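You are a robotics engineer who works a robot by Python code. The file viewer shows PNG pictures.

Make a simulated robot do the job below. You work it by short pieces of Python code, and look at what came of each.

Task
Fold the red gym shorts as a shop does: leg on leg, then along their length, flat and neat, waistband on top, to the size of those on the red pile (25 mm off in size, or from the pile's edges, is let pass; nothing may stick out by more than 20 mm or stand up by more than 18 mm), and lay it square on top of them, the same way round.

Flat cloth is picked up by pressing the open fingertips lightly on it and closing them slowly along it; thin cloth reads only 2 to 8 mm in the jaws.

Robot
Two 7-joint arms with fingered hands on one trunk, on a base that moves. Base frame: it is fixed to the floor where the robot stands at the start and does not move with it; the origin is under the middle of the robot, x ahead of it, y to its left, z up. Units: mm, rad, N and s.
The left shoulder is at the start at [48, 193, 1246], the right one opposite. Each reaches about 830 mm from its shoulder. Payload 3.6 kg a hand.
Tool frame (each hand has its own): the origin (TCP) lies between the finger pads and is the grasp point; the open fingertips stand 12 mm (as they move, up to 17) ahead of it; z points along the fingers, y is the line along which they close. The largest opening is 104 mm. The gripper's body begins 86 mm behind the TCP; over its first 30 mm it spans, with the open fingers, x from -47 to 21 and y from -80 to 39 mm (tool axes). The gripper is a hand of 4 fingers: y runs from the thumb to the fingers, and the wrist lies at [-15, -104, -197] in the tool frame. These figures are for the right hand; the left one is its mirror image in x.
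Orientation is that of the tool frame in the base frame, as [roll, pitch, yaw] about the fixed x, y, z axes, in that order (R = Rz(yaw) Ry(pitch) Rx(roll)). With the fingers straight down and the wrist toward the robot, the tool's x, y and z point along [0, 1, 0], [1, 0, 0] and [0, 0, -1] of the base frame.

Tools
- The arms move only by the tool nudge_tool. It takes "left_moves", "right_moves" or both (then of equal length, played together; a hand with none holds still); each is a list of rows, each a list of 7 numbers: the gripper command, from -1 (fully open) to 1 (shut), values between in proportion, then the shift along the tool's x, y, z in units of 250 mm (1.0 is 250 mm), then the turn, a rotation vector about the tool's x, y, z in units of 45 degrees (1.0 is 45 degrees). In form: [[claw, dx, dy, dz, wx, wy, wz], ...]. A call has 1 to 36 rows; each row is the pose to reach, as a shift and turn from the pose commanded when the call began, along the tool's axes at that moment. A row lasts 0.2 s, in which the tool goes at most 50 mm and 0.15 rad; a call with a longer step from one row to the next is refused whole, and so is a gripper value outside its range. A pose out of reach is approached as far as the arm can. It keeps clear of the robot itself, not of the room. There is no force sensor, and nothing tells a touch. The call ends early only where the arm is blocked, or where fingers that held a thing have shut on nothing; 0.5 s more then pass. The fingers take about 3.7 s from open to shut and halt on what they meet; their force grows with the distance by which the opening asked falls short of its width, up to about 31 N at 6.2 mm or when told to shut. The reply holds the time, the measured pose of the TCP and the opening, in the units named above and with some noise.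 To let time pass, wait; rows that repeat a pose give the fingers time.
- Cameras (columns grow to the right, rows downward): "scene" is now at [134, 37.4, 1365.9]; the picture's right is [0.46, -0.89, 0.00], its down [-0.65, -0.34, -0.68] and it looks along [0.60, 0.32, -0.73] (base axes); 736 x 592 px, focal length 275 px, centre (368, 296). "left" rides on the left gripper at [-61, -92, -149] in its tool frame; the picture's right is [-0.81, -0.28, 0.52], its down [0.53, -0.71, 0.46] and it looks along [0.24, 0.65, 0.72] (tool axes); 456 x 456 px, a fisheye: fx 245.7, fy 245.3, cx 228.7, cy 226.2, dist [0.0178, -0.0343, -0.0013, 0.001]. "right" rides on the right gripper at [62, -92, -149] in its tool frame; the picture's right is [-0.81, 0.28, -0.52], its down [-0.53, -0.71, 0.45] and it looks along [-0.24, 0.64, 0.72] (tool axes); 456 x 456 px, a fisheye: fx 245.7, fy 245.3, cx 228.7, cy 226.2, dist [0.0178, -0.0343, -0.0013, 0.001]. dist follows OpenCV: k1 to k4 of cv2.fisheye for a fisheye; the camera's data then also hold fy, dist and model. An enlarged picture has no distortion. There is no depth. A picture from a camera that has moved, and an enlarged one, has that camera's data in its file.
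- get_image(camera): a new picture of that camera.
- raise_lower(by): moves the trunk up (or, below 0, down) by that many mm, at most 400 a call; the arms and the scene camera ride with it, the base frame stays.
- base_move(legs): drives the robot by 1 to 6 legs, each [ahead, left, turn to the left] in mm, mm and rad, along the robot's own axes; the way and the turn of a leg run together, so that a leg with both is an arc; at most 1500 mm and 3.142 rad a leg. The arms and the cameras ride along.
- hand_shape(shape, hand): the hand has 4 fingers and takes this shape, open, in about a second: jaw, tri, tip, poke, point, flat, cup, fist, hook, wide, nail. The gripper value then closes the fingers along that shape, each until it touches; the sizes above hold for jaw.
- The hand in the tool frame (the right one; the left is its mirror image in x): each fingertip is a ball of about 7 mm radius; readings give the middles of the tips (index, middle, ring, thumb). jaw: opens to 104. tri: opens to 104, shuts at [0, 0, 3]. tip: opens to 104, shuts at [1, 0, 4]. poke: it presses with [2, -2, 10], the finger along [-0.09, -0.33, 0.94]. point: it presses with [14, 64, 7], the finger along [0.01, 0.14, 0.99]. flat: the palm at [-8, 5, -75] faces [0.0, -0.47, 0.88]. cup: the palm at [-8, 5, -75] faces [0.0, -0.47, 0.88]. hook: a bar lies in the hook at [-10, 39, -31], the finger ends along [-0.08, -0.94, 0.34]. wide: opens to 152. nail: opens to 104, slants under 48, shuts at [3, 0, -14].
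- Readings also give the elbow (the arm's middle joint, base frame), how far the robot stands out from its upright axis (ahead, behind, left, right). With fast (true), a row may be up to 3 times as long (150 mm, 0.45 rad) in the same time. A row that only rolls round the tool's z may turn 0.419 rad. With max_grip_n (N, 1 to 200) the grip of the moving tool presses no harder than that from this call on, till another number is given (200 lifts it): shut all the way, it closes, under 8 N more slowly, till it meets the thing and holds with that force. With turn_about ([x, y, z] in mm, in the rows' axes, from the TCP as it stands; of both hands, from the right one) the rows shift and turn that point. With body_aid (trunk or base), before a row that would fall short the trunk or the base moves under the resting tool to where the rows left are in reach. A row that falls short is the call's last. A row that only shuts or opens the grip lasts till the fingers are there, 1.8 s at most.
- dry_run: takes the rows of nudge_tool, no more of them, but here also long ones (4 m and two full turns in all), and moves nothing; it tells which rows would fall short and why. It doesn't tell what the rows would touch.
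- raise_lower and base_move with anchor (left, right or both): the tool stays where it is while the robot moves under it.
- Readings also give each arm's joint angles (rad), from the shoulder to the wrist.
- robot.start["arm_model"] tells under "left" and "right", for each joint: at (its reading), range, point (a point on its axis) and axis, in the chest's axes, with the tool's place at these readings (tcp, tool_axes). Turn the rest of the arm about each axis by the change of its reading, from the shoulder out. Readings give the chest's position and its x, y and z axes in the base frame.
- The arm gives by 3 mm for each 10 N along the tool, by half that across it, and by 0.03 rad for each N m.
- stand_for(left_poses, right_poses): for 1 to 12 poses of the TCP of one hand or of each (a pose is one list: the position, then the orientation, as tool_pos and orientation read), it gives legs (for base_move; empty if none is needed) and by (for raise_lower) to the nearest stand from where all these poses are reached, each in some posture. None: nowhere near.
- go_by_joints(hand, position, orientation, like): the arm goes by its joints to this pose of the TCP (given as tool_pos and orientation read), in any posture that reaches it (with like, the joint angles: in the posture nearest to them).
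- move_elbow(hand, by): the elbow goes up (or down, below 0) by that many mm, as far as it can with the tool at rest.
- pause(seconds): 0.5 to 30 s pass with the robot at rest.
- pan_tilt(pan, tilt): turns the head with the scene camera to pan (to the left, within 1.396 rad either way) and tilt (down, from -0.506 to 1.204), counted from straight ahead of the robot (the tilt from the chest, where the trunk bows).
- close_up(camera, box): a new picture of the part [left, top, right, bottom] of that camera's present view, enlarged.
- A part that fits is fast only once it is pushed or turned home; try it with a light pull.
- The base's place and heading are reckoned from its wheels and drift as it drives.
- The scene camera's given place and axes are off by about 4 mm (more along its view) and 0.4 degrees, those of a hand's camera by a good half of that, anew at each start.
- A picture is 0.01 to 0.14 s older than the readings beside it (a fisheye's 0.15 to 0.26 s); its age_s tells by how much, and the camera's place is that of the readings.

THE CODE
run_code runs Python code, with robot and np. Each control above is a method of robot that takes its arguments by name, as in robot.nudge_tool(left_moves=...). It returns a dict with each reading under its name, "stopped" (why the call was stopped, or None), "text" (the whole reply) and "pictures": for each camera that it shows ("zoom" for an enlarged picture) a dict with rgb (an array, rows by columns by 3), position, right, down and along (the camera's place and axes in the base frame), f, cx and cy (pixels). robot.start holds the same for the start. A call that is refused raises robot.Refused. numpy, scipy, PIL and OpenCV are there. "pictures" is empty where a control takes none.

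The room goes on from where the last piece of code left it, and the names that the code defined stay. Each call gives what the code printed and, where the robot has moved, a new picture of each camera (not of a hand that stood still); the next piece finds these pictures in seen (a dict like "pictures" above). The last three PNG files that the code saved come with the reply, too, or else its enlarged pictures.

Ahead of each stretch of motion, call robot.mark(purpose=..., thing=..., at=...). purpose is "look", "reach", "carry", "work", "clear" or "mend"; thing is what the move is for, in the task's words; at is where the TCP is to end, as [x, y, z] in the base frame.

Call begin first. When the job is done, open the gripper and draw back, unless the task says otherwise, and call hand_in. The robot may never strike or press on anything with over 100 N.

Request:
begin()

```text
The code runs in /workdir/runs/start0.
clock: 0.0
left_tool_pos: [394.1, 288.5, 1096.3]
left_orientation: [-3.142, -0.002, 1.571]
left_grip_width: 103.5
left_shape: jaw
left_fingertips: [[-5.9, 58.0, 3.0], [11.0, 59.1, 3.7], [28.3, 59.8, 0.3], [0.4, -59.1, 1.7]]
left_joint angles: [0.71, 1.347, -0.063, 2.41, 1.162, -1.503, 0.827]
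left_elbow: [100.0, 496.0, 1190.0]
right_tool_pos: [551.1, -55.4, 1089.0]
right_orientation: [3.14, 0.0, 1.571]
right_grip_width: 103.7
right_shape: jaw
right_fingertips: [[5.8, 57.9, 2.2], [-10.3, 59.4, 4.5], [-27.6, 59.7, 0.5], [0.3, -58.9, 1.8]]
right_joint angles: [1.676, 0.492, -1.127, 1.801, -2.327, 1.667, -2.051]
right_elbow: [330.0, -317.0, 1189.0]
trunk travel left (down, up): [-472.0, 64.0]
robot x, y, heading: [1.2, 0.9, 0.001]
stands out: [630.0, 260.0, 570.0, 390.0]
chest position: [29.2, 0.0, 1253.1]
chest axes: [[0.9392, 0.0, -0.3435], [0.0, 1.0, 0.0], [0.3435, 0.0, 0.9392]]
head pan, tilt: [0.483, 0.822]
at 0 s; pictures: scene, right, left
```

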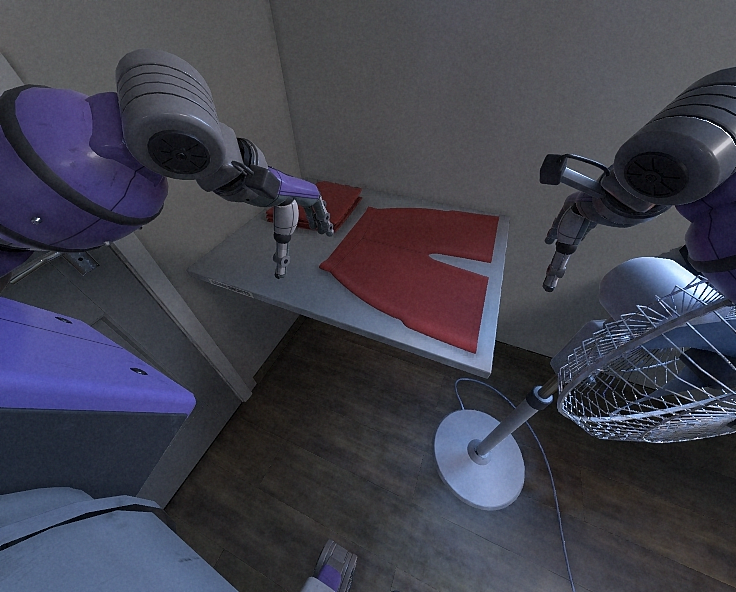

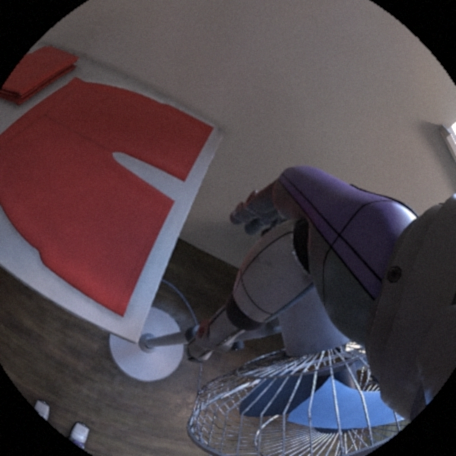

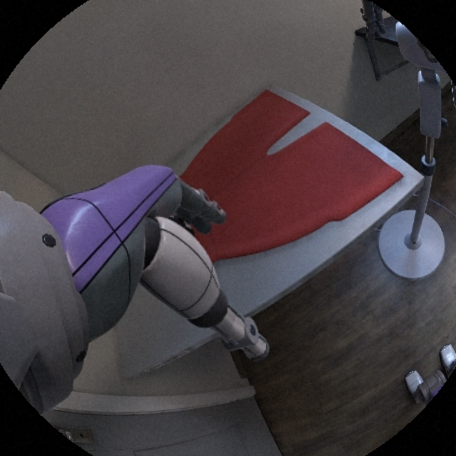

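```python
from PIL import Image
import cv2
s=robot.start
print(s.keys())
for k,v in s.items():
    if k not in('pictures','text'): print(k,v)
for k,p in s['pictures'].items():
    print(k,{a:b for a,b in p.items() if a!='rgb'})
z1=robot.close_up(camera='scene',box=[170,150,530,400])
z2=robot.close_up(camera='scene',box=[250,160,390,270])
z3=robot.close_up(camera='right',box=[0,20,130,150])
for z in (z1,z2,z3): print({a:b for a,b in z['pictures']['zoom'].items() if a!='rgb'}, z['pictures']['zoom']['rgb'].shape)
```

```text
dict_keys(['stopped', 'text', 'clock', 'left_tool_pos', 'left_orientation', 'left_grip_width', 'left_shape', 'left_fingertips', 'left_joint angles', 'left_elbow', 'right_tool_pos', 'right_orientation', 'right_grip_width', 'right_shape', 'right_fingertips', 'right_joint angles', 'right_elbow', 'trunk travel left (down, up)', 'robot x, y, heading', 'stands out', 'chest position', 'chest axes', 'head pan, tilt', 'pictures', 'arm_model'])
stopped None
clock 0.0
left_tool_pos [394.1, 288.5, 1096.3]
left_orientation [-3.142, -0.002, 1.571]
left_grip_width 103.5
left_shape jaw
left_fingertips [[-5.9, 58.0, 3.0], [11.0, 59.1, 3.7], [28.3, 59.8, 0.3], [0.4, -59.1, 1.7]]
left_joint angles [0.71, 1.347, -0.063, 2.41, 1.162, -1.503, 0.827]
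left_elbow [100.0, 496.0, 1190.0]
right_tool_pos [551.1, -55.4, 1089.0]
right_orientation [3.14, 0.0, 1.571]
right_grip_width 103.7
right_shape jaw
right_fingertips [[5.8, 57.9, 2.2], [-10.3, 59.4, 4.5], [-27.6, 59.7, 0.5], [0.3, -58.9, 1.8]]
right_joint angles [1.676, 0.492, -1.127, 1.801, -2.327, 1.667, -2.051]
right_elbow [330.0, -317.0, 1189.0]
trunk travel left (down, up) [-472.0, 64.0]
robot x, y, heading [1.2, 0.9, 0.001]
stands out [630.0, 260.0, 570.0, 390.0]
chest position [29.2, 0.0, 1253.1]
chest axes [[0.9392, 0.0, -0.3435], [0.0, 1.0, 0.0], [0.3435, 0.0, 0.9392]]
head pan, tilt [0.483, 0.822]
arm_model {'left': {'at': [0.71017, 1.34722, -0.06231, 2.41047, 1.16291, -1.5022, 0.82764], 'range': [[-1.15192, 2.96706], [-0.40143, 2.56563], [-2.56563, 2.56563], [0.03491, 2.51327], [-2.86234, 2.86234], [-2.00713, 2.00713], [-3.00197, 3.00197]], 'point': [[20.0, 124.6, 0.0], [20.0, 192.6, 0.0], [33.5, 283.9, -15.7], [88.3, 496.4, -34.8], [147.5, 447.4, 23.8], [230.6, 303.4, 127.3], [276.7, 303.4, 97.5]], 'axis': [[0.0, -1.0, 0.0], [0.7582, 0.0, 0.652], [-0.1445, -0.9751, 0.1681], [0.5873, -0.2213, -0.7786], [-0.4241, 0.7352, -0.5288], [-0.3999, -0.6759, -0.619], [-0.8397, -0.0005, 0.5431]], 'slides': [False, False, False, False, False, False, False], 'tcp': [396.4, 288.5, -22.0], 'tool_axes': [[0.0, 1.0, 0.001], [0.939, -0.0004, 0.3438], [0.3438, 0.001, -0.939]]}, 'right': {'at': [1.67621, 0.49183, -1.12783, 1.8017, -2.326, 1.66627, -2.05041], 'range': [[-1.15192, 2.96706], [-0.40143, 2.56563], [-2.56563, 2.56563], [0.03491, 2.51327], [-2.86234, 2.86234], [-2.00713, 2.00713], [-3.00197, 3.00197]], 'point': [[20.0, -124.6, 0.0], [20.0, -192.6, 0.0], [102.0, -236.8, 8.7], [304.5, -316.7, 42.6], [347.5, -243.4, 88.7], [380.5, -70.4, 174.4], [426.7, -70.4, 144.5]], 'axis':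 [[0.0, -1.0, 0.0], [0.1051, 0.0, -0.9945], [0.8766, -0.4723, 0.0927], [-0.2963, -0.3777, 0.8772], [0.1686, 0.8834, 0.4373], [-0.4814, 0.4609, -0.7455], [0.8401, 0.0002, -0.5424]], 'slides': [False, False, False, False, False, False, False], 'tcp': [546.5, -55.4, 25.2], 'tool_axes': [[-0.0005, 1.0, -0.0004], [0.9388, 0.0006, 0.3446], [0.3446, -0.0002, -0.9388]]}}
scene {'position': array([ 134. ,   37.4, 1365.9]), 'right': array([ 0.4648, -0.8854,  0.    ]), 'down': array([-0.6488, -0.3406, -0.6805]), 'along': array([ 0.6025,  0.3163, -0.7327]), 'f': 275.2, 'cx': 368.0, 'cy': 296.0, 'age_s': 0.041}
right {'position': array([ 458.7,    6. , 1238. ]), 'right': array([ 0.2743, -0.8106,  0.5174]), 'down': array([-0.713 , -0.5325, -0.4562]), 'along': array([ 0.6452, -0.2438, -0.724 ]), 'f': 245.7, 'cx': 228.7, 'cy': 226.2, 'fy': 245.3, 'dist': array([ 0.0178, -0.0343, -0.0013,  0.001 ]), 'model': 'fisheye', 'age_s': 0.203}
left {'position': array([ 301.5,  226.7, 1244.8]), 'right': array([-0.276 , -0.8094, -0.5184]), 'down': array([-0.7126,  0.5343, -0.4546]), 'along': array([ 0.645 ,  0.244 , -0.7242]), 'f': 245.7, 'cx': 228.7, 'cy': 226.2, 'fy': 245.3, 'dist': array([ 0.0178, -0.0343, -0.0013,  0.001 ]), 'model': 'fisheye', 'age_s': 0.179}
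{'position': array([ 134. ,   37.4, 1365.9]), 'right': array([ 0.4648, -0.8854,  0.    ]), 'down': array([-0.6488, -0.3406, -0.6805]), 'along': array([ 0.6025,  0.3163, -0.7327]), 'f': 562.7, 'cx': 404.8, 'cy': 338.9, 'age_s': 0.041} (592, 736, 3)
{'position': array([ 134. ,   37.4, 1365.9]), 'right': array([ 0.4648, -0.8854,  0.    ]), 'down': array([-0.6488, -0.3406, -0.6805]), 'along': array([ 0.6025,  0.3163, -0.7327]), 'f': 1447.0, 'cx': 620.3, 'cy': 721.8, 'age_s': 0.041} (592, 736, 3)
{'position': array([ 458.7,    6. , 1238. ]), 'right': array([ 0.2743, -0.8106,  0.5174]), 'down': array([-0.713 , -0.5325, -0.4562]), 'along': array([ 0.6452, -0.2438, -0.724 ]), 'f': 252.6, 'cx': 541.5, 'cy': 541.5, 'age_s': 0.203} (456, 456, 3)
at 0 s; pictures: 002_zoom.png, 003_zoom.png, 004_zoom.png
```

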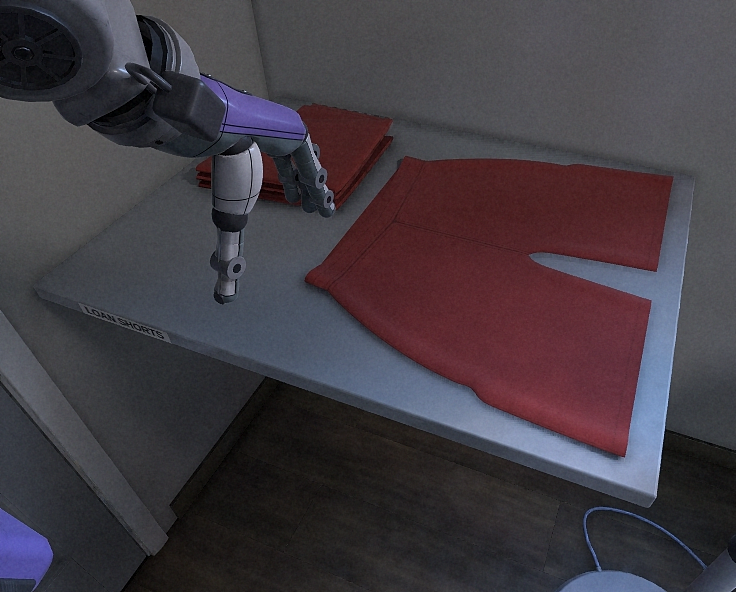

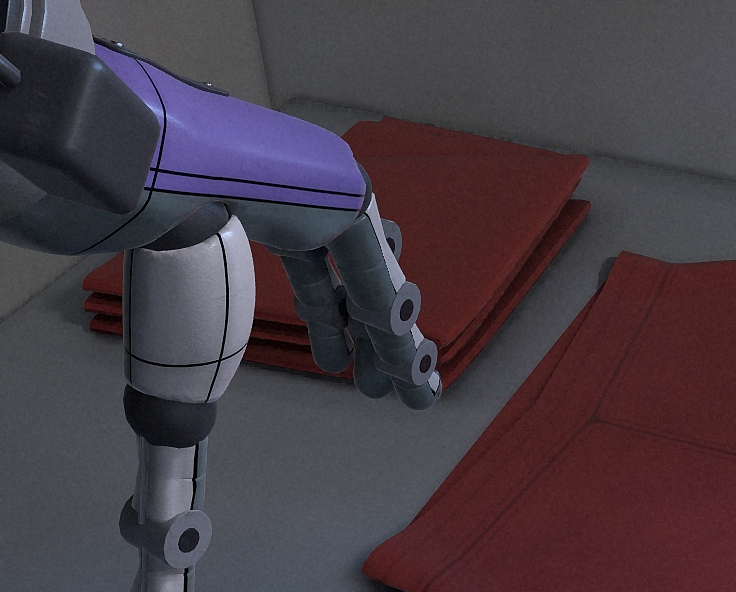

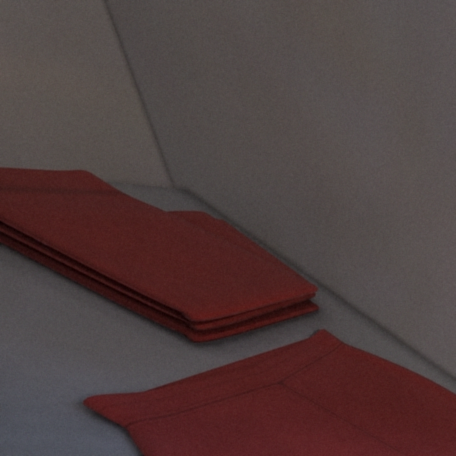

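```python
from scipy.spatial.transform import Rotation as Rot
def ray(p,u,v):
    if p.get('model')=='fisheye':
        K=np.array([[p['f'],0,p['cx']],[0,p['fy'],p['cy']],[0,0,1]])
        x,y=cv2.fisheye.undistortPoints(np.array([[[u,v]]],float),K,np.array(p['dist']))[0,0]
    else:
        x=(u-p['cx'])/p['f'];y=(v-p['cy'])/p['f']
    d=x*p['right']+y*p['down']+p['along']
    return np.array(p['position']),d/np.linalg.norm(d)
def onz(p,u,v,z):
    o,d=ray(p,u,v); return o+d*(z-o[2])/d[2]
def tri(*obs):
    A=np.zeros((3,3));b=np.zeros(3);rs=[]
    for p,u,v in obs:
        o,d=ray(p,u,v);M=np.eye(3)-np.outer(d,d);A+=M;b+=M@o;rs.append((o,M))
    X=np.linalg.solve(A,b)
    return X.round(1),[round(float(np.linalg.norm(M@(X-o))),1) for o,M in rs]
def proj(p,X):
    X=np.asarray(X,float);D=X-p['position']
    x=D@p['right'];y=D@p['down'];z=D@p['along']
    if p.get('model')=='fisheye':
        r=np.hypot(x,y);th=np.arctan2(r,z);k=p['dist']
        td=th*(1+k[0]*th**2+k[1]*th**4+k[2]*th**6+k[3]*th**8)
        return p['cx']+p['f']*td*x/np.maximum(r,1e-9),p['cy']+p['fy']*td*y/np.maximum(r,1e-9)
    z=np.where(z>1,z,np.nan)
    return p['cx']+p['f']*x/z,p['cy']+p['f']*y/z
def top(p,z,xr=(380,1100),yr=(0,1000),s=1.0,grid=True,gain=1.6):
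    # picture: up = +x, left = +y
    xs=np.arange(xr[1],xr[0],-1/s);ys=np.arange(yr[1],yr[0],-1/s)
    Y,X=np.meshgrid(ys,xs)
    u,v=proj(p,np.stack([X,Y,np.full_like(X,z)],-1))
    im=cv2.remap(p['rgb'],np.nan_to_num(u,nan=-9).astype('f4'),np.nan_to_num(v,nan=-9).astype('f4'),cv2.INTER_CUBIC)
    im=np.clip(im.astype(float)*gain,0,255).astype('u1').copy()
    if grid:
        ov=im.copy()
        for x in range(int(np.ceil(xr[0]/50)*50),xr[1],50):
            r=int(round((xr[1]-x)*s));cv2.line(ov,(0,r),(im.shape[1],r),(255,255,0),1);cv2.putText(im,str(x),(2,r-2),0,0.4,(255,255,255));cv2.putText(ov,str(x),(2,r-2),0,0.4,(255,255,255))
        for y in range(int(np.ceil(yr[0]/50)*50),yr[1],50):
            c=int(round((yr[1]-y)*s));cv2.line(ov,(c,0),(c,im.shape[0]),(255,255,0),1);cv2.putText(im,str(y),(c+2,12),0,0.4,(255,255,255));cv2.putText(ov,str(y),(c+2,12),0,0.4,(255,255,255))
        im=cv2.addWeighted(im,0.75,ov,0.25,0)
    return im
def save(im,n): Image.fromarray(im).save(n)
P=s['pictures']; Z1=z1['pictures']['zoom'];Z2=z2['pictures']['zoom'];Z3=z3['pictures']['zoom']
print('near leg hem',tri((Z1,625,456),(P['right'],123,316),(P['left'],403,177)))
print('near leg inner',tri((Z1,652,300),(P['right'],175,202),(P['left'],327,123)))
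print('far leg inner',tri((Z1,657,271),(P['right'],185,182),(P['left'],310,112)))
print('far leg outer',tri((Z1,673,176),(P['right'],214,127),(P['left'],267,89)))
print('crotch',tri((Z1,529,256),(P['right'],113,152),(P['left'],267,155)))
print('table corner',tri((Z1,656,497),(P['right'],137,340),(P['left'],424,181)))
print('waist near',tri((Z1,305,279),(Z3,84,402)))
print('waist far',tri((Z2,622,251),(Z3,321,329)))
print('pile far right top',tri((Z2,588,156),(Z3,317,289)))
print('pile far right bottom',tri((Z2,590,202),(Z3,318,307)))
```

```text
near leg hem (array([542.4, -22.1, 808.3]), [6.5, 2.3, 4.5])
near leg inner (array([8.197e+02, 1.000e-01, 8.042e+02]), [7.9, 1.9, 6.1])
far leg inner (array([893.3,   6.6, 805.1]), [5.1, 4.4, 2.8])
far leg outer (array([1171.5,   31.5,  810.1]), [5.9, 1.7, 4.6])
crotch (array([846. , 193.3, 799.5]), [4.6, 1.6, 3.1])
table corner (array([516.8, -65.1, 790.6]), [8.6, 2.7, 7.1])
waist near (array([620.1, 457.6, 820.1]), [0.9, 0.9])
waist far (array([982. , 480.6, 829.7]), [3.3, 3.3])
pile far right top (array([1061.7,  551.8,  849.2]), [4.5, 4.5])
pile far right bottom (array([1051.7,  545.1,  819.5]), [3.5, 3.5])
at 0 s; pictures: none, as the robot has not moved
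```

```python
save(top(Z1,805,xr=(400,1300),yr=(-150,1100),s=0.9),'t1.png')
save(top(P['right'],805,xr=(400,1300),yr=(-150,1100),s=0.9),'t2.png')
save(top(P['scene'],0,xr=(-500,1400),yr=(-800,1300),s=0.5,gain=2),'t3.png')
```

```text
at 0 s; pictures: t1.png, t2.png, t3.png
```

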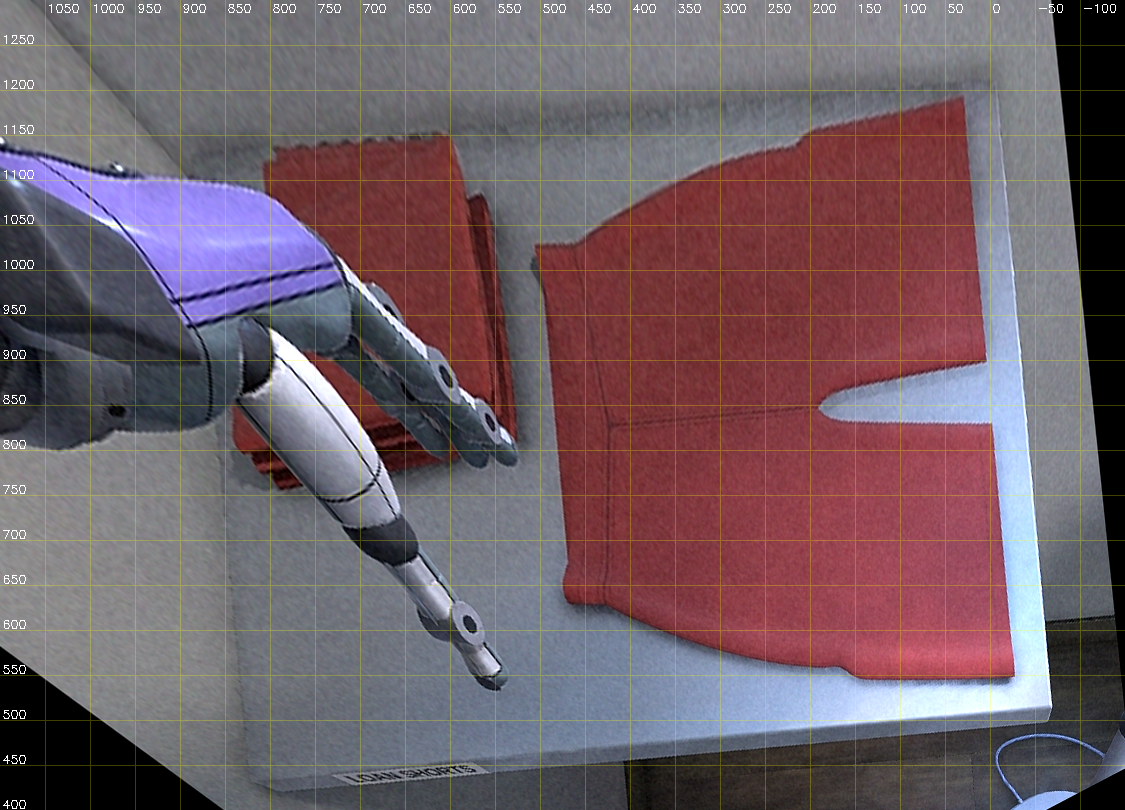

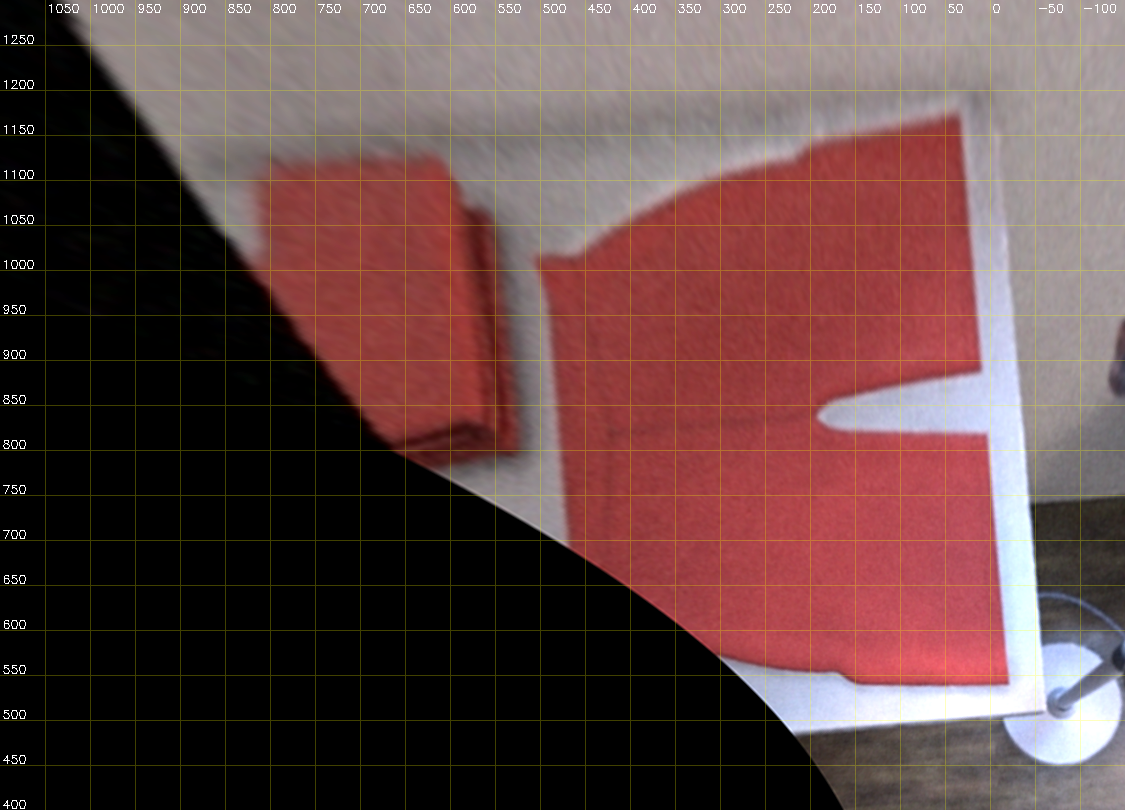

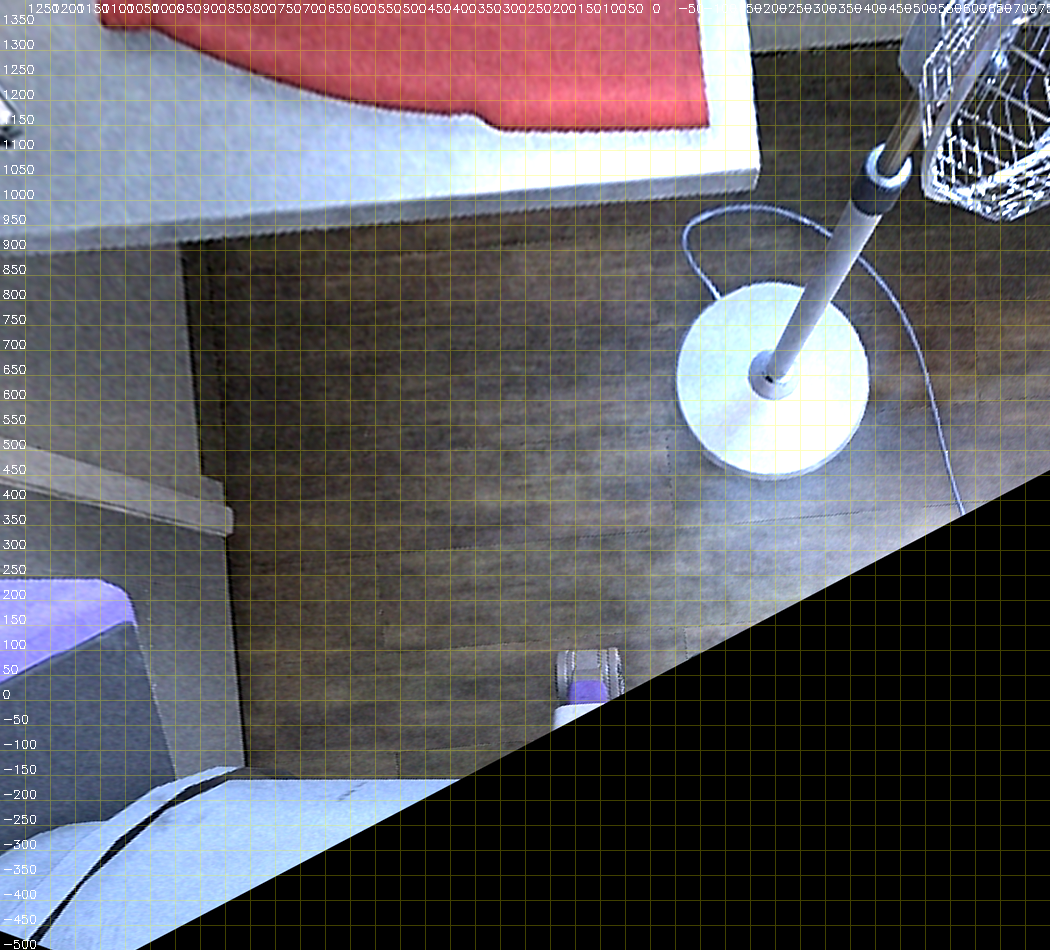

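```python
z4=robot.close_up(camera='right',box=[0,35,90,125]);Z4=z4['pictures']['zoom']
a=top(Z3,850,xr=(650,1150),yr=(450,950),s=1.2,gain=2.2);b=top(Z2,850,xr=(650,1150),yr=(450,950),s=1.2,gain=2.2)
save(np.hstack([a,b]),'t1.png')
save(np.clip(cv2.resize(Z4['rgb'],None,fx=2,fy=2,interpolation=cv2.INTER_CUBIC)*2.2,0,255).astype('u1'),'t2.png')
save(np.clip(cv2.resize(Z2['rgb'],None,fx=1.5,fy=1.5,interpolation=cv2.INTER_CUBIC)*2.2,0,255).astype('u1'),'t3.png')
D=[np.pi,0,np.pi/2+0.09]
for L,R in [([[990,470,805]+D,[630,440,805]+D],[[1140,60,805]+D,[560,10,805]+D]),
            ([[830,450,805]+D,[630,440,805]+D],[[860,60,805]+D,[560,10,805]+D]),
            ([[900,700,850]+D],[[900,600,850]+D])]:
    try:
        r=robot.stand_for(left_poses=L,right_poses=R);print(r['text'])
    except Exception as e: print(e)
```

```text
legs: [[450.0, 225.0, 0.0], [0.0, 0.0, 0.262]]
by: 0.0
legs: [[300.0, 150.0, 0.0]]
by: 0.0
legs: [[375.0, 450.0, 0.0]]
by: -100.0
at 0 s; pictures: scene, t1.png, t2.png, t3.png
```

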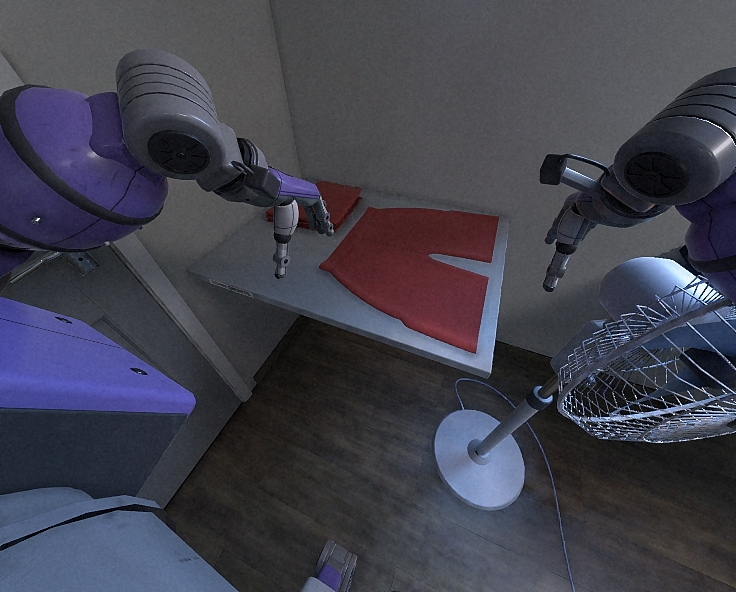

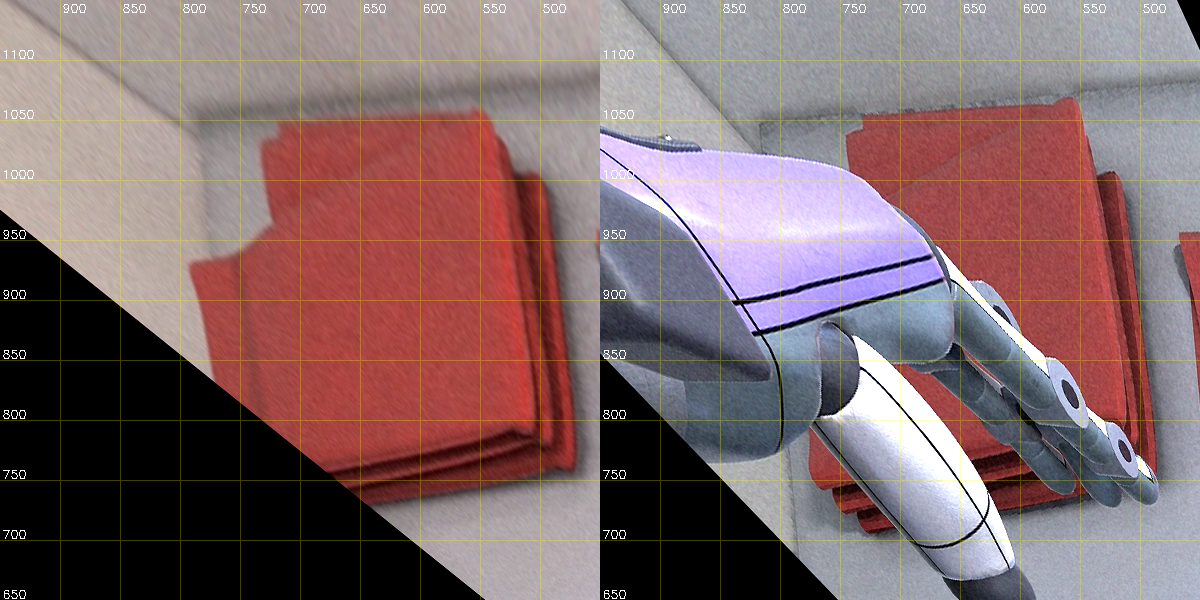

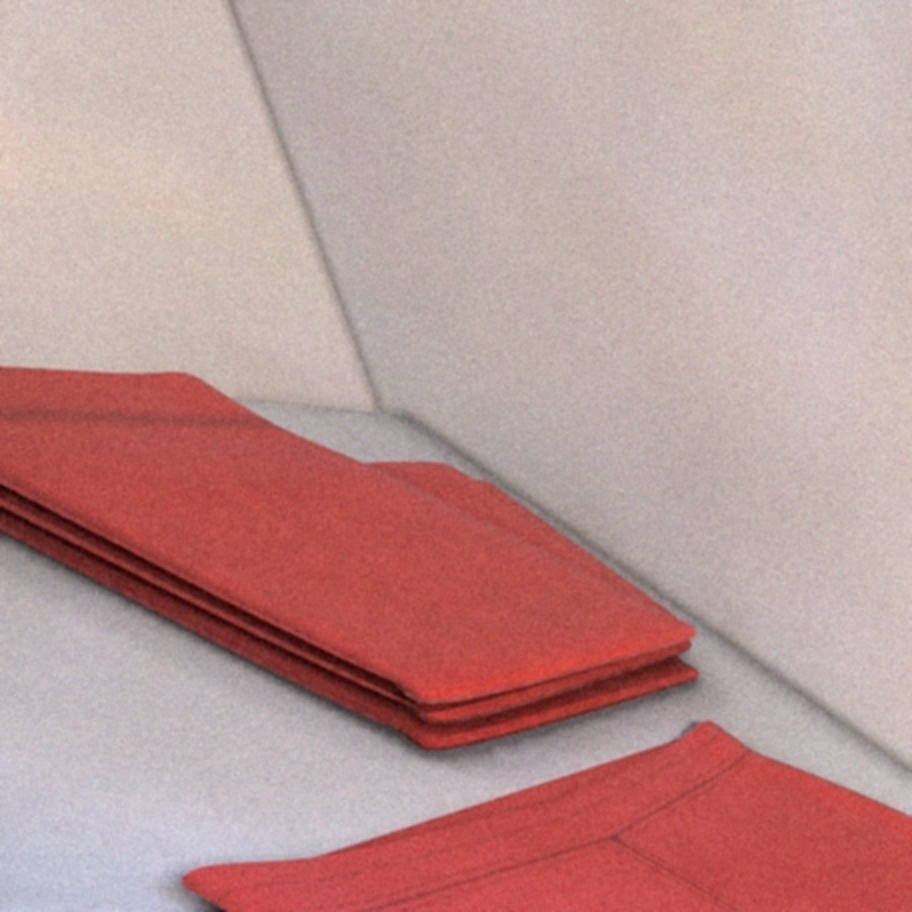

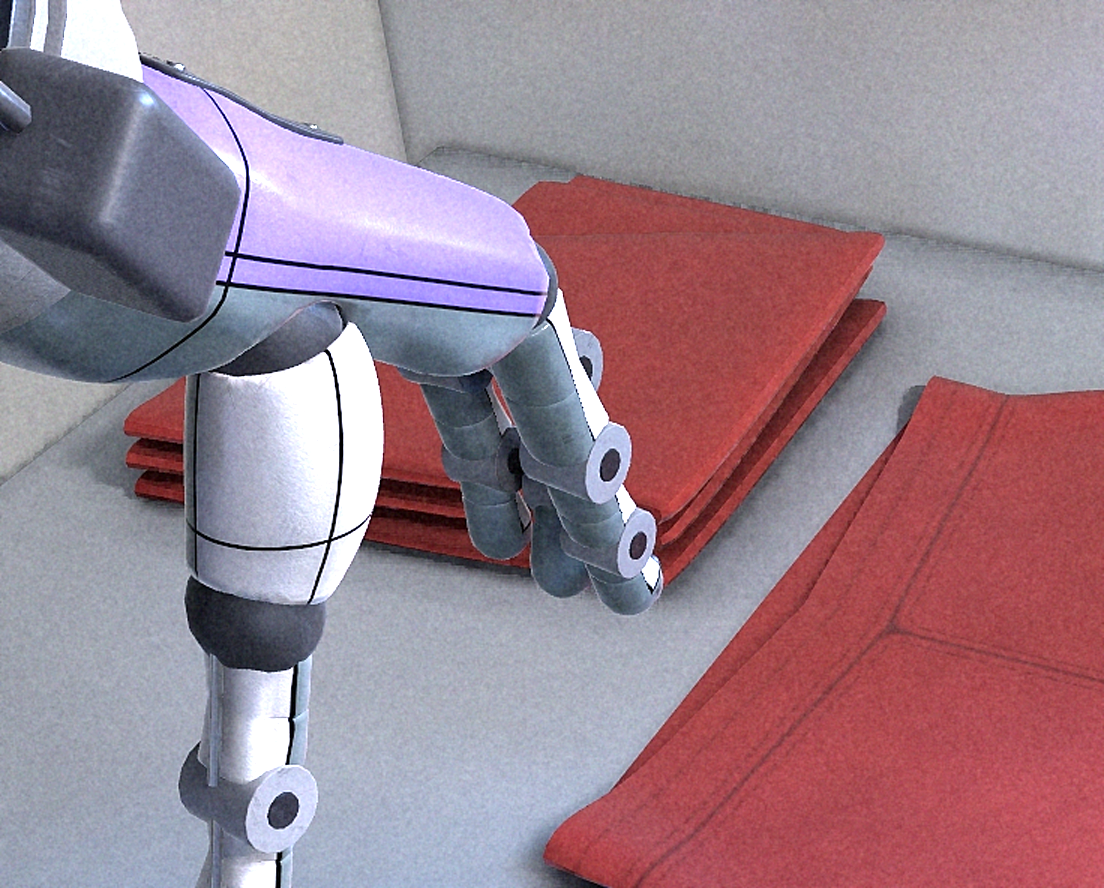

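```python
z5=robot.close_up(camera='scene',box=[476,230,736,470]);Z5=z5['pictures']['zoom']
z6=robot.close_up(camera='right',box=[150,240,420,456]);Z6=z6['pictures']['zoom']
z7=robot.close_up(camera='left',box=[300,0,456,280]);Z7=z7['pictures']['zoom']
print(tri((P['scene'],479,452),(P['right'],147,342),(P['left'],412,243)))
print(tri((P['scene'],541,396),(P['right'],197,333),(P['left'],427,167)))
for z in range(700,1300,50):
    print(z,[np.round(proj(P[c],[630,-235,z])) for c in ('scene','right','left')])
```

```text
(array([ 630. , -231.3,   28.8]), [13.0, 4.4, 9.4])
(array([ 633.5, -235.3,  605.2]), [12.5, 3.4, 9.2])
700 [array([553., 384.]), array([214., 330.]), array([430., 143.])]
750 [array([564., 375.]), array([224., 328.]), array([430., 131.])]
800 [array([575., 364.]), array([236., 325.]), array([431., 117.])]
850 [array([588., 353.]), array([250., 321.]), array([430., 102.])]
900 [array([602., 340.]), array([267., 316.]), array([429.,  86.])]
950 [array([619., 325.]), array([286., 311.]), array([428.,  68.])]
1000 [array([638., 307.]), array([309., 303.]), array([425.,  50.])]
1050 [array([660., 287.]), array([335., 294.]), array([420.,  31.])]
1100 [array([687., 264.]), array([366., 282.]), array([414.,  11.])]
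1150 [array([718., 235.]), array([400., 266.]), array([407.,  -8.])]
1200 [array([756., 200.]), array([435., 248.]), array([397., -26.])]
1250 [array([804., 157.]), array([470., 227.]), array([386., -44.])]
at 0 s; pictures: 010_zoom.png, 011_zoom.png, 012_zoom.png
```

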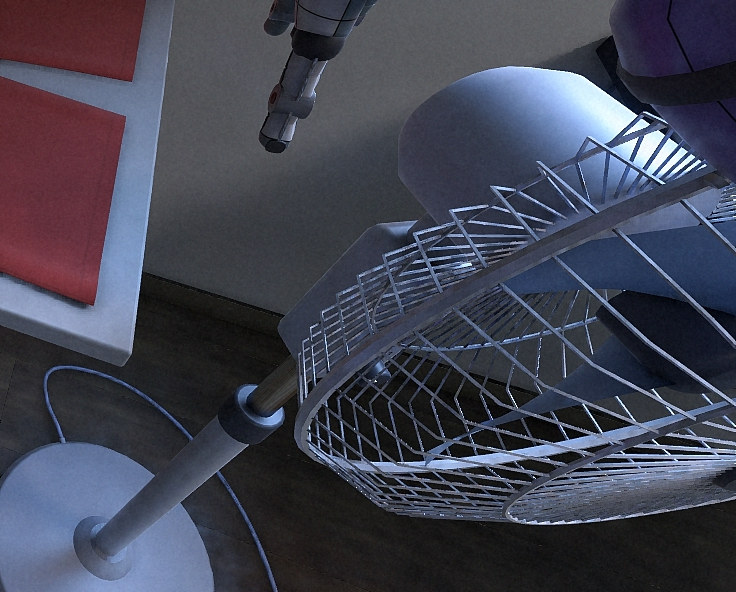

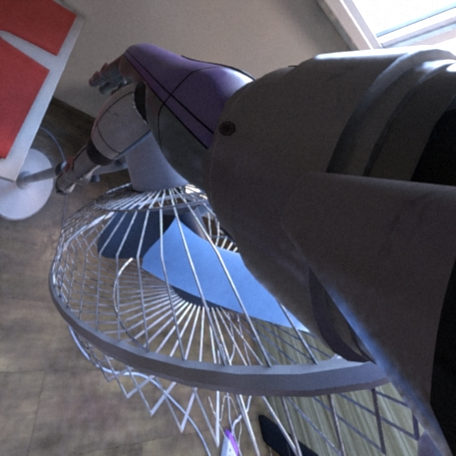

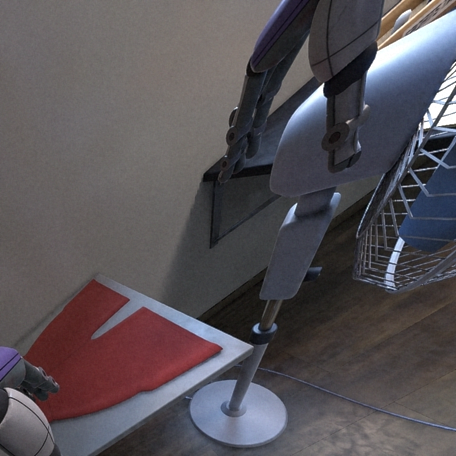

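```python
from scipy.optimize import least_squares
obs=[(Z5,[(300,430),(306,410),(340,378),(400,337),(470,293),(550,250),(630,212),(715,178),(320,456),(380,467),(470,460),(600,438),(720,408)]),
     (Z6,[(52,280),(62,312),(100,347),(150,368),(200,378),(280,380),(375,371),(57,240),(75,212)])]
def circ(q,n=720):
    c=q[:3];N=np.array([np.cos(q[3])*np.cos(q[4]),np.sin(q[3])*np.cos(q[4]),np.sin(q[4])])
    a=np.cross(N,[0,0,1]);a/=np.linalg.norm(a);b=np.cross(N,a);t=np.linspace(0,2*np.pi,n)
    return c+q[5]*(np.cos(t)[:,None]*a+np.sin(t)[:,None]*b)
def res(q):
    C=circ(q,3000);r=[]
    for p,pts in obs:
        u,v=proj(p,C)
        for (a,b) in pts: r.append(np.nanmin(np.hypot(u-a,v-b)))
    return r
f=least_squares(res,[480,-270,1030,0,0,200],x_scale=[10,10,10,.05,.05,10],diff_step=1e-3,loss='soft_l1');print(f.x.round(2),np.round(f.fun))
FAN=circ(f.x);print(FAN.min(0),FAN.max(0),FAN[FAN[:,1].argmax()])
AM=s['arm_model']
def fk(h,q,cp=None,ca=None):
    m=AM[h];R=np.eye(3);t=np.zeros(3);pts=[]
    for i in range(7):
        p=np.array(m['point'][i]);a=np.array(m['axis'][i]);a=a/np.linalg.norm(a)
        pts.append(R@p+t)
        Ri=Rot.from_rotvec(a*(q[i]-m['at'][i])).as_matrix()
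        t=R@(p-Ri@p)+t;R=R@Ri
    T=R@np.array(m['tcp'])+t;RT=R@np.array(m['tool_axes']).T
    if cp is not None:
        A=np.array(ca).T
        return A@T+cp,A@RT,np.array(pts)@A.T+cp
    return T,RT,np.array(pts)
for h in('left','right'):
    T,RT,pts=fk(h,s[h+'_joint angles'],np.array(s['chest position']),s['chest axes']);print(T.round(),RT.round(2),pts.round())
```

```text
[ 4.96030e+02 -2.72960e+02  1.02948e+03  5.50000e-01 -1.00000e-02
  1.73050e+02] [ 1.  0.  6.  8.  4.  0.  5.  9.  2.  1.  2.  1.  0.  3.  0.  1.  1.  1.
  0. 20. 18. 28.]
[ 404.85133093 -420.04963182  856.44642019] [ 587.20317466 -125.86896413 1202.52094167] [ 404.87165907 -125.86896413 1030.23974791]
[ 394.  289. 1096.] [[-0.  1. -0.]
 [ 1. -0.  0.]
 [ 0. -0. -1.]] [[  48.  125. 1246.]
 [  48.  193. 1246.]
 [  55.  284. 1227.]
 [ 100.  496. 1190.]
 [ 176.  447. 1225.]
 [ 290.  303. 1293.]
 [ 323.  304. 1249.]]
[ 551.  -56. 1089.] [[ 0.  1.  0.]
 [ 1. -0. -0.]
 [-0.  0. -1.]] [[  48. -125. 1246.]
 [  48. -193. 1246.]
 [ 128. -237. 1226.]
 [ 330. -317. 1188.]
 [ 386. -244. 1217.]
 [ 447.  -71. 1286.]
 [ 480.  -71. 1242.]]
at 0 s; pictures: none, as the robot has not moved
```

```python
def Rz(a): return Rot.from_euler('z',a).as_matrix()
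R0=np.array([[0,1,0],[1,0,0],[0,0,-1.]])   # fingers down, wrist toward robot
def tool(yaw=0,tilt=0,side=0):
    # tilt>0: fingers point ahead (along tool y); side: about tool y
    return Rz(yaw)@R0@Rot.from_euler('x',-tilt).as_matrix()@Rot.from_euler('y',side).as_matrix()
CA0=np.array(s['chest axes']);CP0=np.array(s['chest position'])-[1.2,0.9,0]
def chest(bx,by,hd,dz=0):
    return Rz(hd)@CP0+[bx,by,dz],CA0@Rz(hd).T
def ik(h,T,R,cp,ca,q0=None,w=0.02,qn=None):
    rg=np.array(AM[h]['range']);q0=np.array(AM[h]['at']) if q0 is None else np.array(q0)
    qn=q0 if qn is None else qn
    def r(q):
        t,Rr,_=fk(h,q,cp,ca)
        return np.r_[t-T,Rot.from_matrix(Rr@R.T).as_rotvec()*200,(q-qn)*w*10]
    f=least_squares(r,np.clip(q0,rg[:,0]+.031,rg[:,1]-.031),bounds=(rg[:,0]+.03,rg[:,1]-.03),max_nfev=60)
    return f.x,np.linalg.norm(f.fun[:6]),fk(h,f.x,cp,ca)[2]
def swivels(h,T,R,cp,ca):
    out=[]
    rg=np.array(AM[h]['range'])
    q,e,p=ik(h,T,R,cp,ca)
    for zt in (-280,-200,-120,-40):
        def r(q):
            t,Rr,pp=fk(h,q,cp,ca)
            return np.r_[t-T,Rot.from_matrix(Rr@R.T).as_rotvec()*200,(pp[3,2]-cp[2]-zt)*0.02]
        f=least_squares(r,q,bounds=(rg[:,0]+.03,rg[:,1]-.03),max_nfev=80)
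        pp=fk(h,f.x,cp,ca)[2]
        print('   ',h,'err',round(np.linalg.norm(f.fun[:6]),1),'elbow',pp[3].round(),'q',f.x.round(2))
print(tool(0,0.5).round(2))
for st,TL,TR in [((80,350,0.09,0),[640,445,810],[560,10,810]),((80,350,0.09,0),[450,430,850],[370,0,850]),((200,350,0.09,0),[640,445,1000],[670,20,1110]),((300,350,0.09,0),[830,460,820],[970,45,820])]:
    cp,ca=chest(*st);print(st)
    swivels('left',np.array(TL),tool(.09),cp,ca);swivels('right',np.array(TR),tool(.09),cp,ca)
r=robot.dry_run(right_moves=[[-1,0.2,-0.6,0,0,0,0]]);print(r)
```

```text
[[ 0.    0.88  0.48]
 [ 1.    0.    0.  ]
 [ 0.    0.48 -0.88]]
(80, 350, 0.09, 0)
    left err 0.0 elbow [263. 544. 973.] q [ 0.78 -0.01 -0.43  1.4  -0.11 -1.2   0.46]
    left err 0.0 elbow [ 332.  652. 1053.] q [ 1.19  0.37 -1.25  1.4   0.34 -1.13  1.11]
    left err 0.0 elbow [ 378.  659. 1133.] q [ 1.56  0.38 -1.82  1.4   0.56 -0.97  1.49]
    left err 0.0 elbow [ 404.  635. 1188.] q [ 1.79  0.28 -2.2   1.4   0.68 -0.82  1.76]
    right err 0.0 elbow [ 172.  -59. 1025.] q [ 0.25  0.79 -0.02  1.74 -2.46  0.94 -2.97]
    right err 0.0 elbow [ 180.  -83. 1053.] q [ 0.27  0.92 -0.16  1.74 -2.43  0.85 -2.83]
    right err 0.0 elbow [ 219. -121. 1133.] q [ 0.59  1.24 -0.76  1.74 -2.47  0.61 -2.41]
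    right err 0.0 elbow [ 282. -118. 1213.] q [ 1.79  1.26 -2.24  1.74 -2.78  0.41 -1.71]
(80, 350, 0.09, 0)
    left err 0.0 elbow [195. 672. 973.] q [ 0.64  0.47 -0.97  2.19 -0.05 -1.61  1.03]
    left err 0.0 elbow [ 285.  719. 1053.] q [ 1.12  0.62 -1.49  2.19  0.17 -1.58  1.51]
    left err 0.0 elbow [ 349.  712. 1133.] q [ 1.54  0.57 -1.94  2.19  0.32 -1.49  1.87]
    left err 0.0 elbow [ 396.  667. 1213.] q [ 1.88  0.38 -2.31  2.19  0.44 -1.35  2.22]
    right err 0.2 elbow [  42. -130. 1195.] q [ 2.13  2.07 -2.54  2.3  -2.73  0.56 -2.34]
    right err 0.1 elbow [  42. -130. 1195.] q [ 2.13  2.07 -2.54  2.3  -2.73  0.56 -2.34]
    right err 0.1 elbow [  42. -130. 1195.] q [ 2.13  2.07 -2.54  2.3  -2.74  0.56 -2.33]
    right err 0.0 elbow [  56. -137. 1210.] q [ 2.03  2.01 -2.49  2.3  -2.83  0.53 -2.19]
(200, 350, 0.09, 0)
    left err 0.1 elbow [ 414.  634. 1009.] q [ 0.96  0.29 -0.69  2.21  0.22 -1.98  0.8 ]
    left err 0.0 elbow [ 435.  681. 1053.] q [ 1.13  0.46 -0.89  2.21  0.41 -1.9   1.05]
    left err 0.0 elbow [ 461.  723. 1133.] q [ 1.46  0.61 -1.25  2.21  0.63 -1.73  1.36]
    left err 0.0 elbow [ 477.  734. 1213.] q [ 1.8   0.65 -1.62  2.21  0.78 -1.53  1.59]
    right err 0.1 elbow [ 412.  -48. 1067.] q [ 0.85  0.77  0.28  2.09 -2.27  1.98 -2.95]
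    right err 0.0 elbow [ 412.  -48. 1067.] q [ 0.85  0.77  0.28  2.09 -2.27  1.98 -2.95]
    right err 0.0 elbow [ 363. -113. 1133.] q [ 0.72  1.12  0.15  2.09 -2.02  1.65 -2.73]
    right err 0.0 elbow [ 331. -143. 1213.] q [ 0.62  1.43  0.03  2.09 -1.86  1.34 -2.61]
(300, 350, 0.09, 0)
    left err 0.0 elbow [473. 601. 973.] q [ 0.77  0.19 -0.61  1.58  0.02 -1.29  0.63]
    left err 0.0 elbow [ 535.  681. 1053.] q [ 1.16  0.47 -1.25  1.58  0.33 -1.2   1.15]
    left err 0.0 elbow [ 583.  690. 1133.] q [ 1.54  0.49 -1.79  1.58  0.5  -1.05  1.52]
    left err 0.1 elbow [ 615.  664. 1197.] q [ 1.81  0.38 -2.2   1.58  0.6  -0.9   1.82]
    right err 0.3 elbow [ 595.   -3. 1114.] q [ 1.33  0.72 -1.2   0.85 -1.99  0.62 -2.97]
    right err 0.1 elbow [ 596.   -3. 1115.] q [ 1.34  0.72 -1.21  0.85 -1.98  0.61 -2.97]
    right err 0.0 elbow [ 603.   -6. 1133.] q [ 1.44  0.74 -1.47  0.85 -1.84  0.53 -2.92]
    right err 0.1 elbow [ 633.   13. 1188.] q [ 1.77  0.65 -2.31  0.85 -1.17  0.24 -2.97]
{'stopped': None, 'text': 'every row is in reach\nright fingertips at the last pose, as now bent (base frame): [[459.0, 1.0, 1086.0], [460.0, -16.0, 1085.0], [460.0, -33.0, 1089.0], [342.0, -6.0, 1087.0]]', 'every row is in reach': '', 'right fingertips at the last pose, as now bent (base frame)': [[459.0, 1.0, 1086.0], [460.0, -16.0, 1085.0], [460.0, -33.0, 1089.0], [342.0, -6.0, 1087.0]], 'pictures': {}}
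at 0 s; pictures: scene
```

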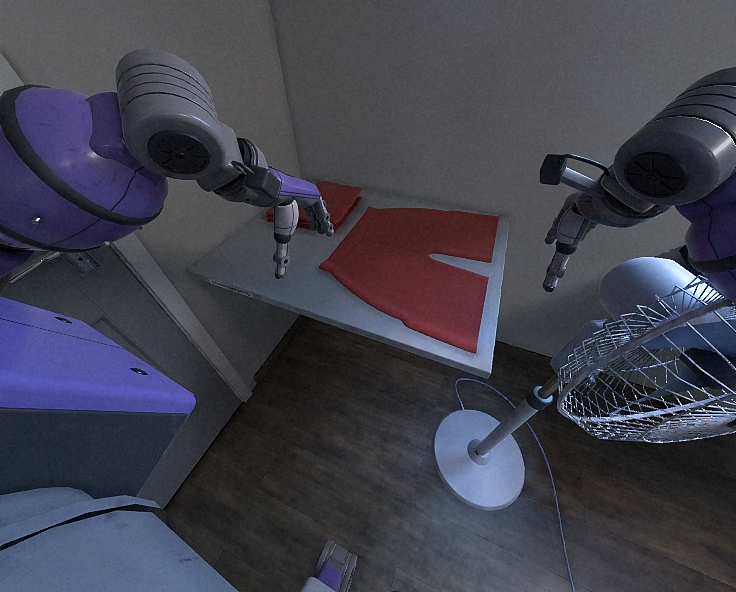

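```python
def pose(r,h): return np.array(r[h+'_tool_pos']),Rot.from_euler('xyz',r[h+'_orientation']).as_matrix()
def row(g,p0,Rm0,p,Rm):
    return [float(g)]+list(Rm0.T@(np.array(p)-p0)/250)+list(Rot.from_matrix(Rm0.T@Rm).as_rotvec()/(np.pi/4))
p0,Rm0=pose(s,'left')
for x in (680,720,760,800,850,900,1000):
    r=robot.dry_run(left_moves=[row(-1,p0,Rm0,[x,200,810],R0)]);print(x,r['text'].split('left fingertips')[0])
for x in (700,800,900):
  for z in (810,600):
    r=robot.stand_for(left_poses=[[x,200,z,np.pi,0,np.pi/2]]);print(x,z,r['text'])
ims=[]
for p in (Z5,Z6,Z7):
    im=np.clip(p['rgb']*1.5,0,255).astype('u1').copy();u,v=proj(p,FAN)
    for a,b in zip(u[::6],v[::6]):
        if np.isfinite(a): cv2.circle(im,(int(a),int(b)),1,(0,255,0),-1)
    ims.append(cv2.resize(im,(int(im.shape[1]*456/im.shape[0]),456)))
save(np.hstack(ims),'t1.png')
z8=robot.close_up(camera='scene',box=[150,150,370,420])
```

```text
680 every row is in reach

720 left hand would fall short: row 1 (row 1: the arm is stretched; short by 14.0 mm and 0.0 rad; the last pose is in reach with the trunk moved by -100.0 mm; with body_aid the robot looks for a place from which the rows are in reach)

760 left hand would fall short: row 1 (row 1: the arm is stretched; short by 54.0 mm and 0.0 rad; the last pose is in reach with the trunk moved by -100.0 mm; with body_aid the robot looks for a place from which the rows are in reach)

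800 left hand would fall short: row 1 (row 1: the arm is stretched; short by 93.0 mm and 0.0 rad; the last pose is in reach with the trunk moved by -250.0 mm; with body_aid the robot looks for a place from which the rows are in reach)

850 left hand would fall short: row 1 (row 1: the arm is stretched; short by 143.0 mm and 0.0 rad; no clear posture reaches the last pose from here; it does with the base 100.0 mm ahead and 0.0 to the left and the trunk moved by -300.0; with body_aid the robot looks for a place from which the rows are in reach)

900 left hand would fall short: row 1 (row 1: the arm is stretched; short by 192.0 mm and 0.0 rad; no clear posture reaches the last pose from here; it does with the base 200.0 mm ahead and 0.0 to the left and the trunk moved by -150.0; with body_aid the robot looks for a place from which the rows are in reach)

1000 left hand would fall short: row 1 (row 1: the arm is stretched; short by 289.0 mm and 0.0 rad; no clear posture reaches the last pose from here; it does with the base 300.0 mm ahead and 0.0 to the left and the trunk moved by -150.0; with body_aid the robot looks for a place from which the rows are in reach)

700 810 legs: [[75.0, 0.0, 0.0]]
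by: -100.0
700 600 legs: []
by: -400.0
800 810 legs: [[150.0, 0.0, 0.0]]
by: -200.0
800 600 legs: [[75.0, 0.0, 0.0]]
by: -400.0
900 810 legs: [[225.0, 0.0, 0.0]]
by: -200.0
900 600 legs: [[225.0, 0.0, 0.0]]
by: -300.0
at 0 s; pictures: scene, t1.png
```

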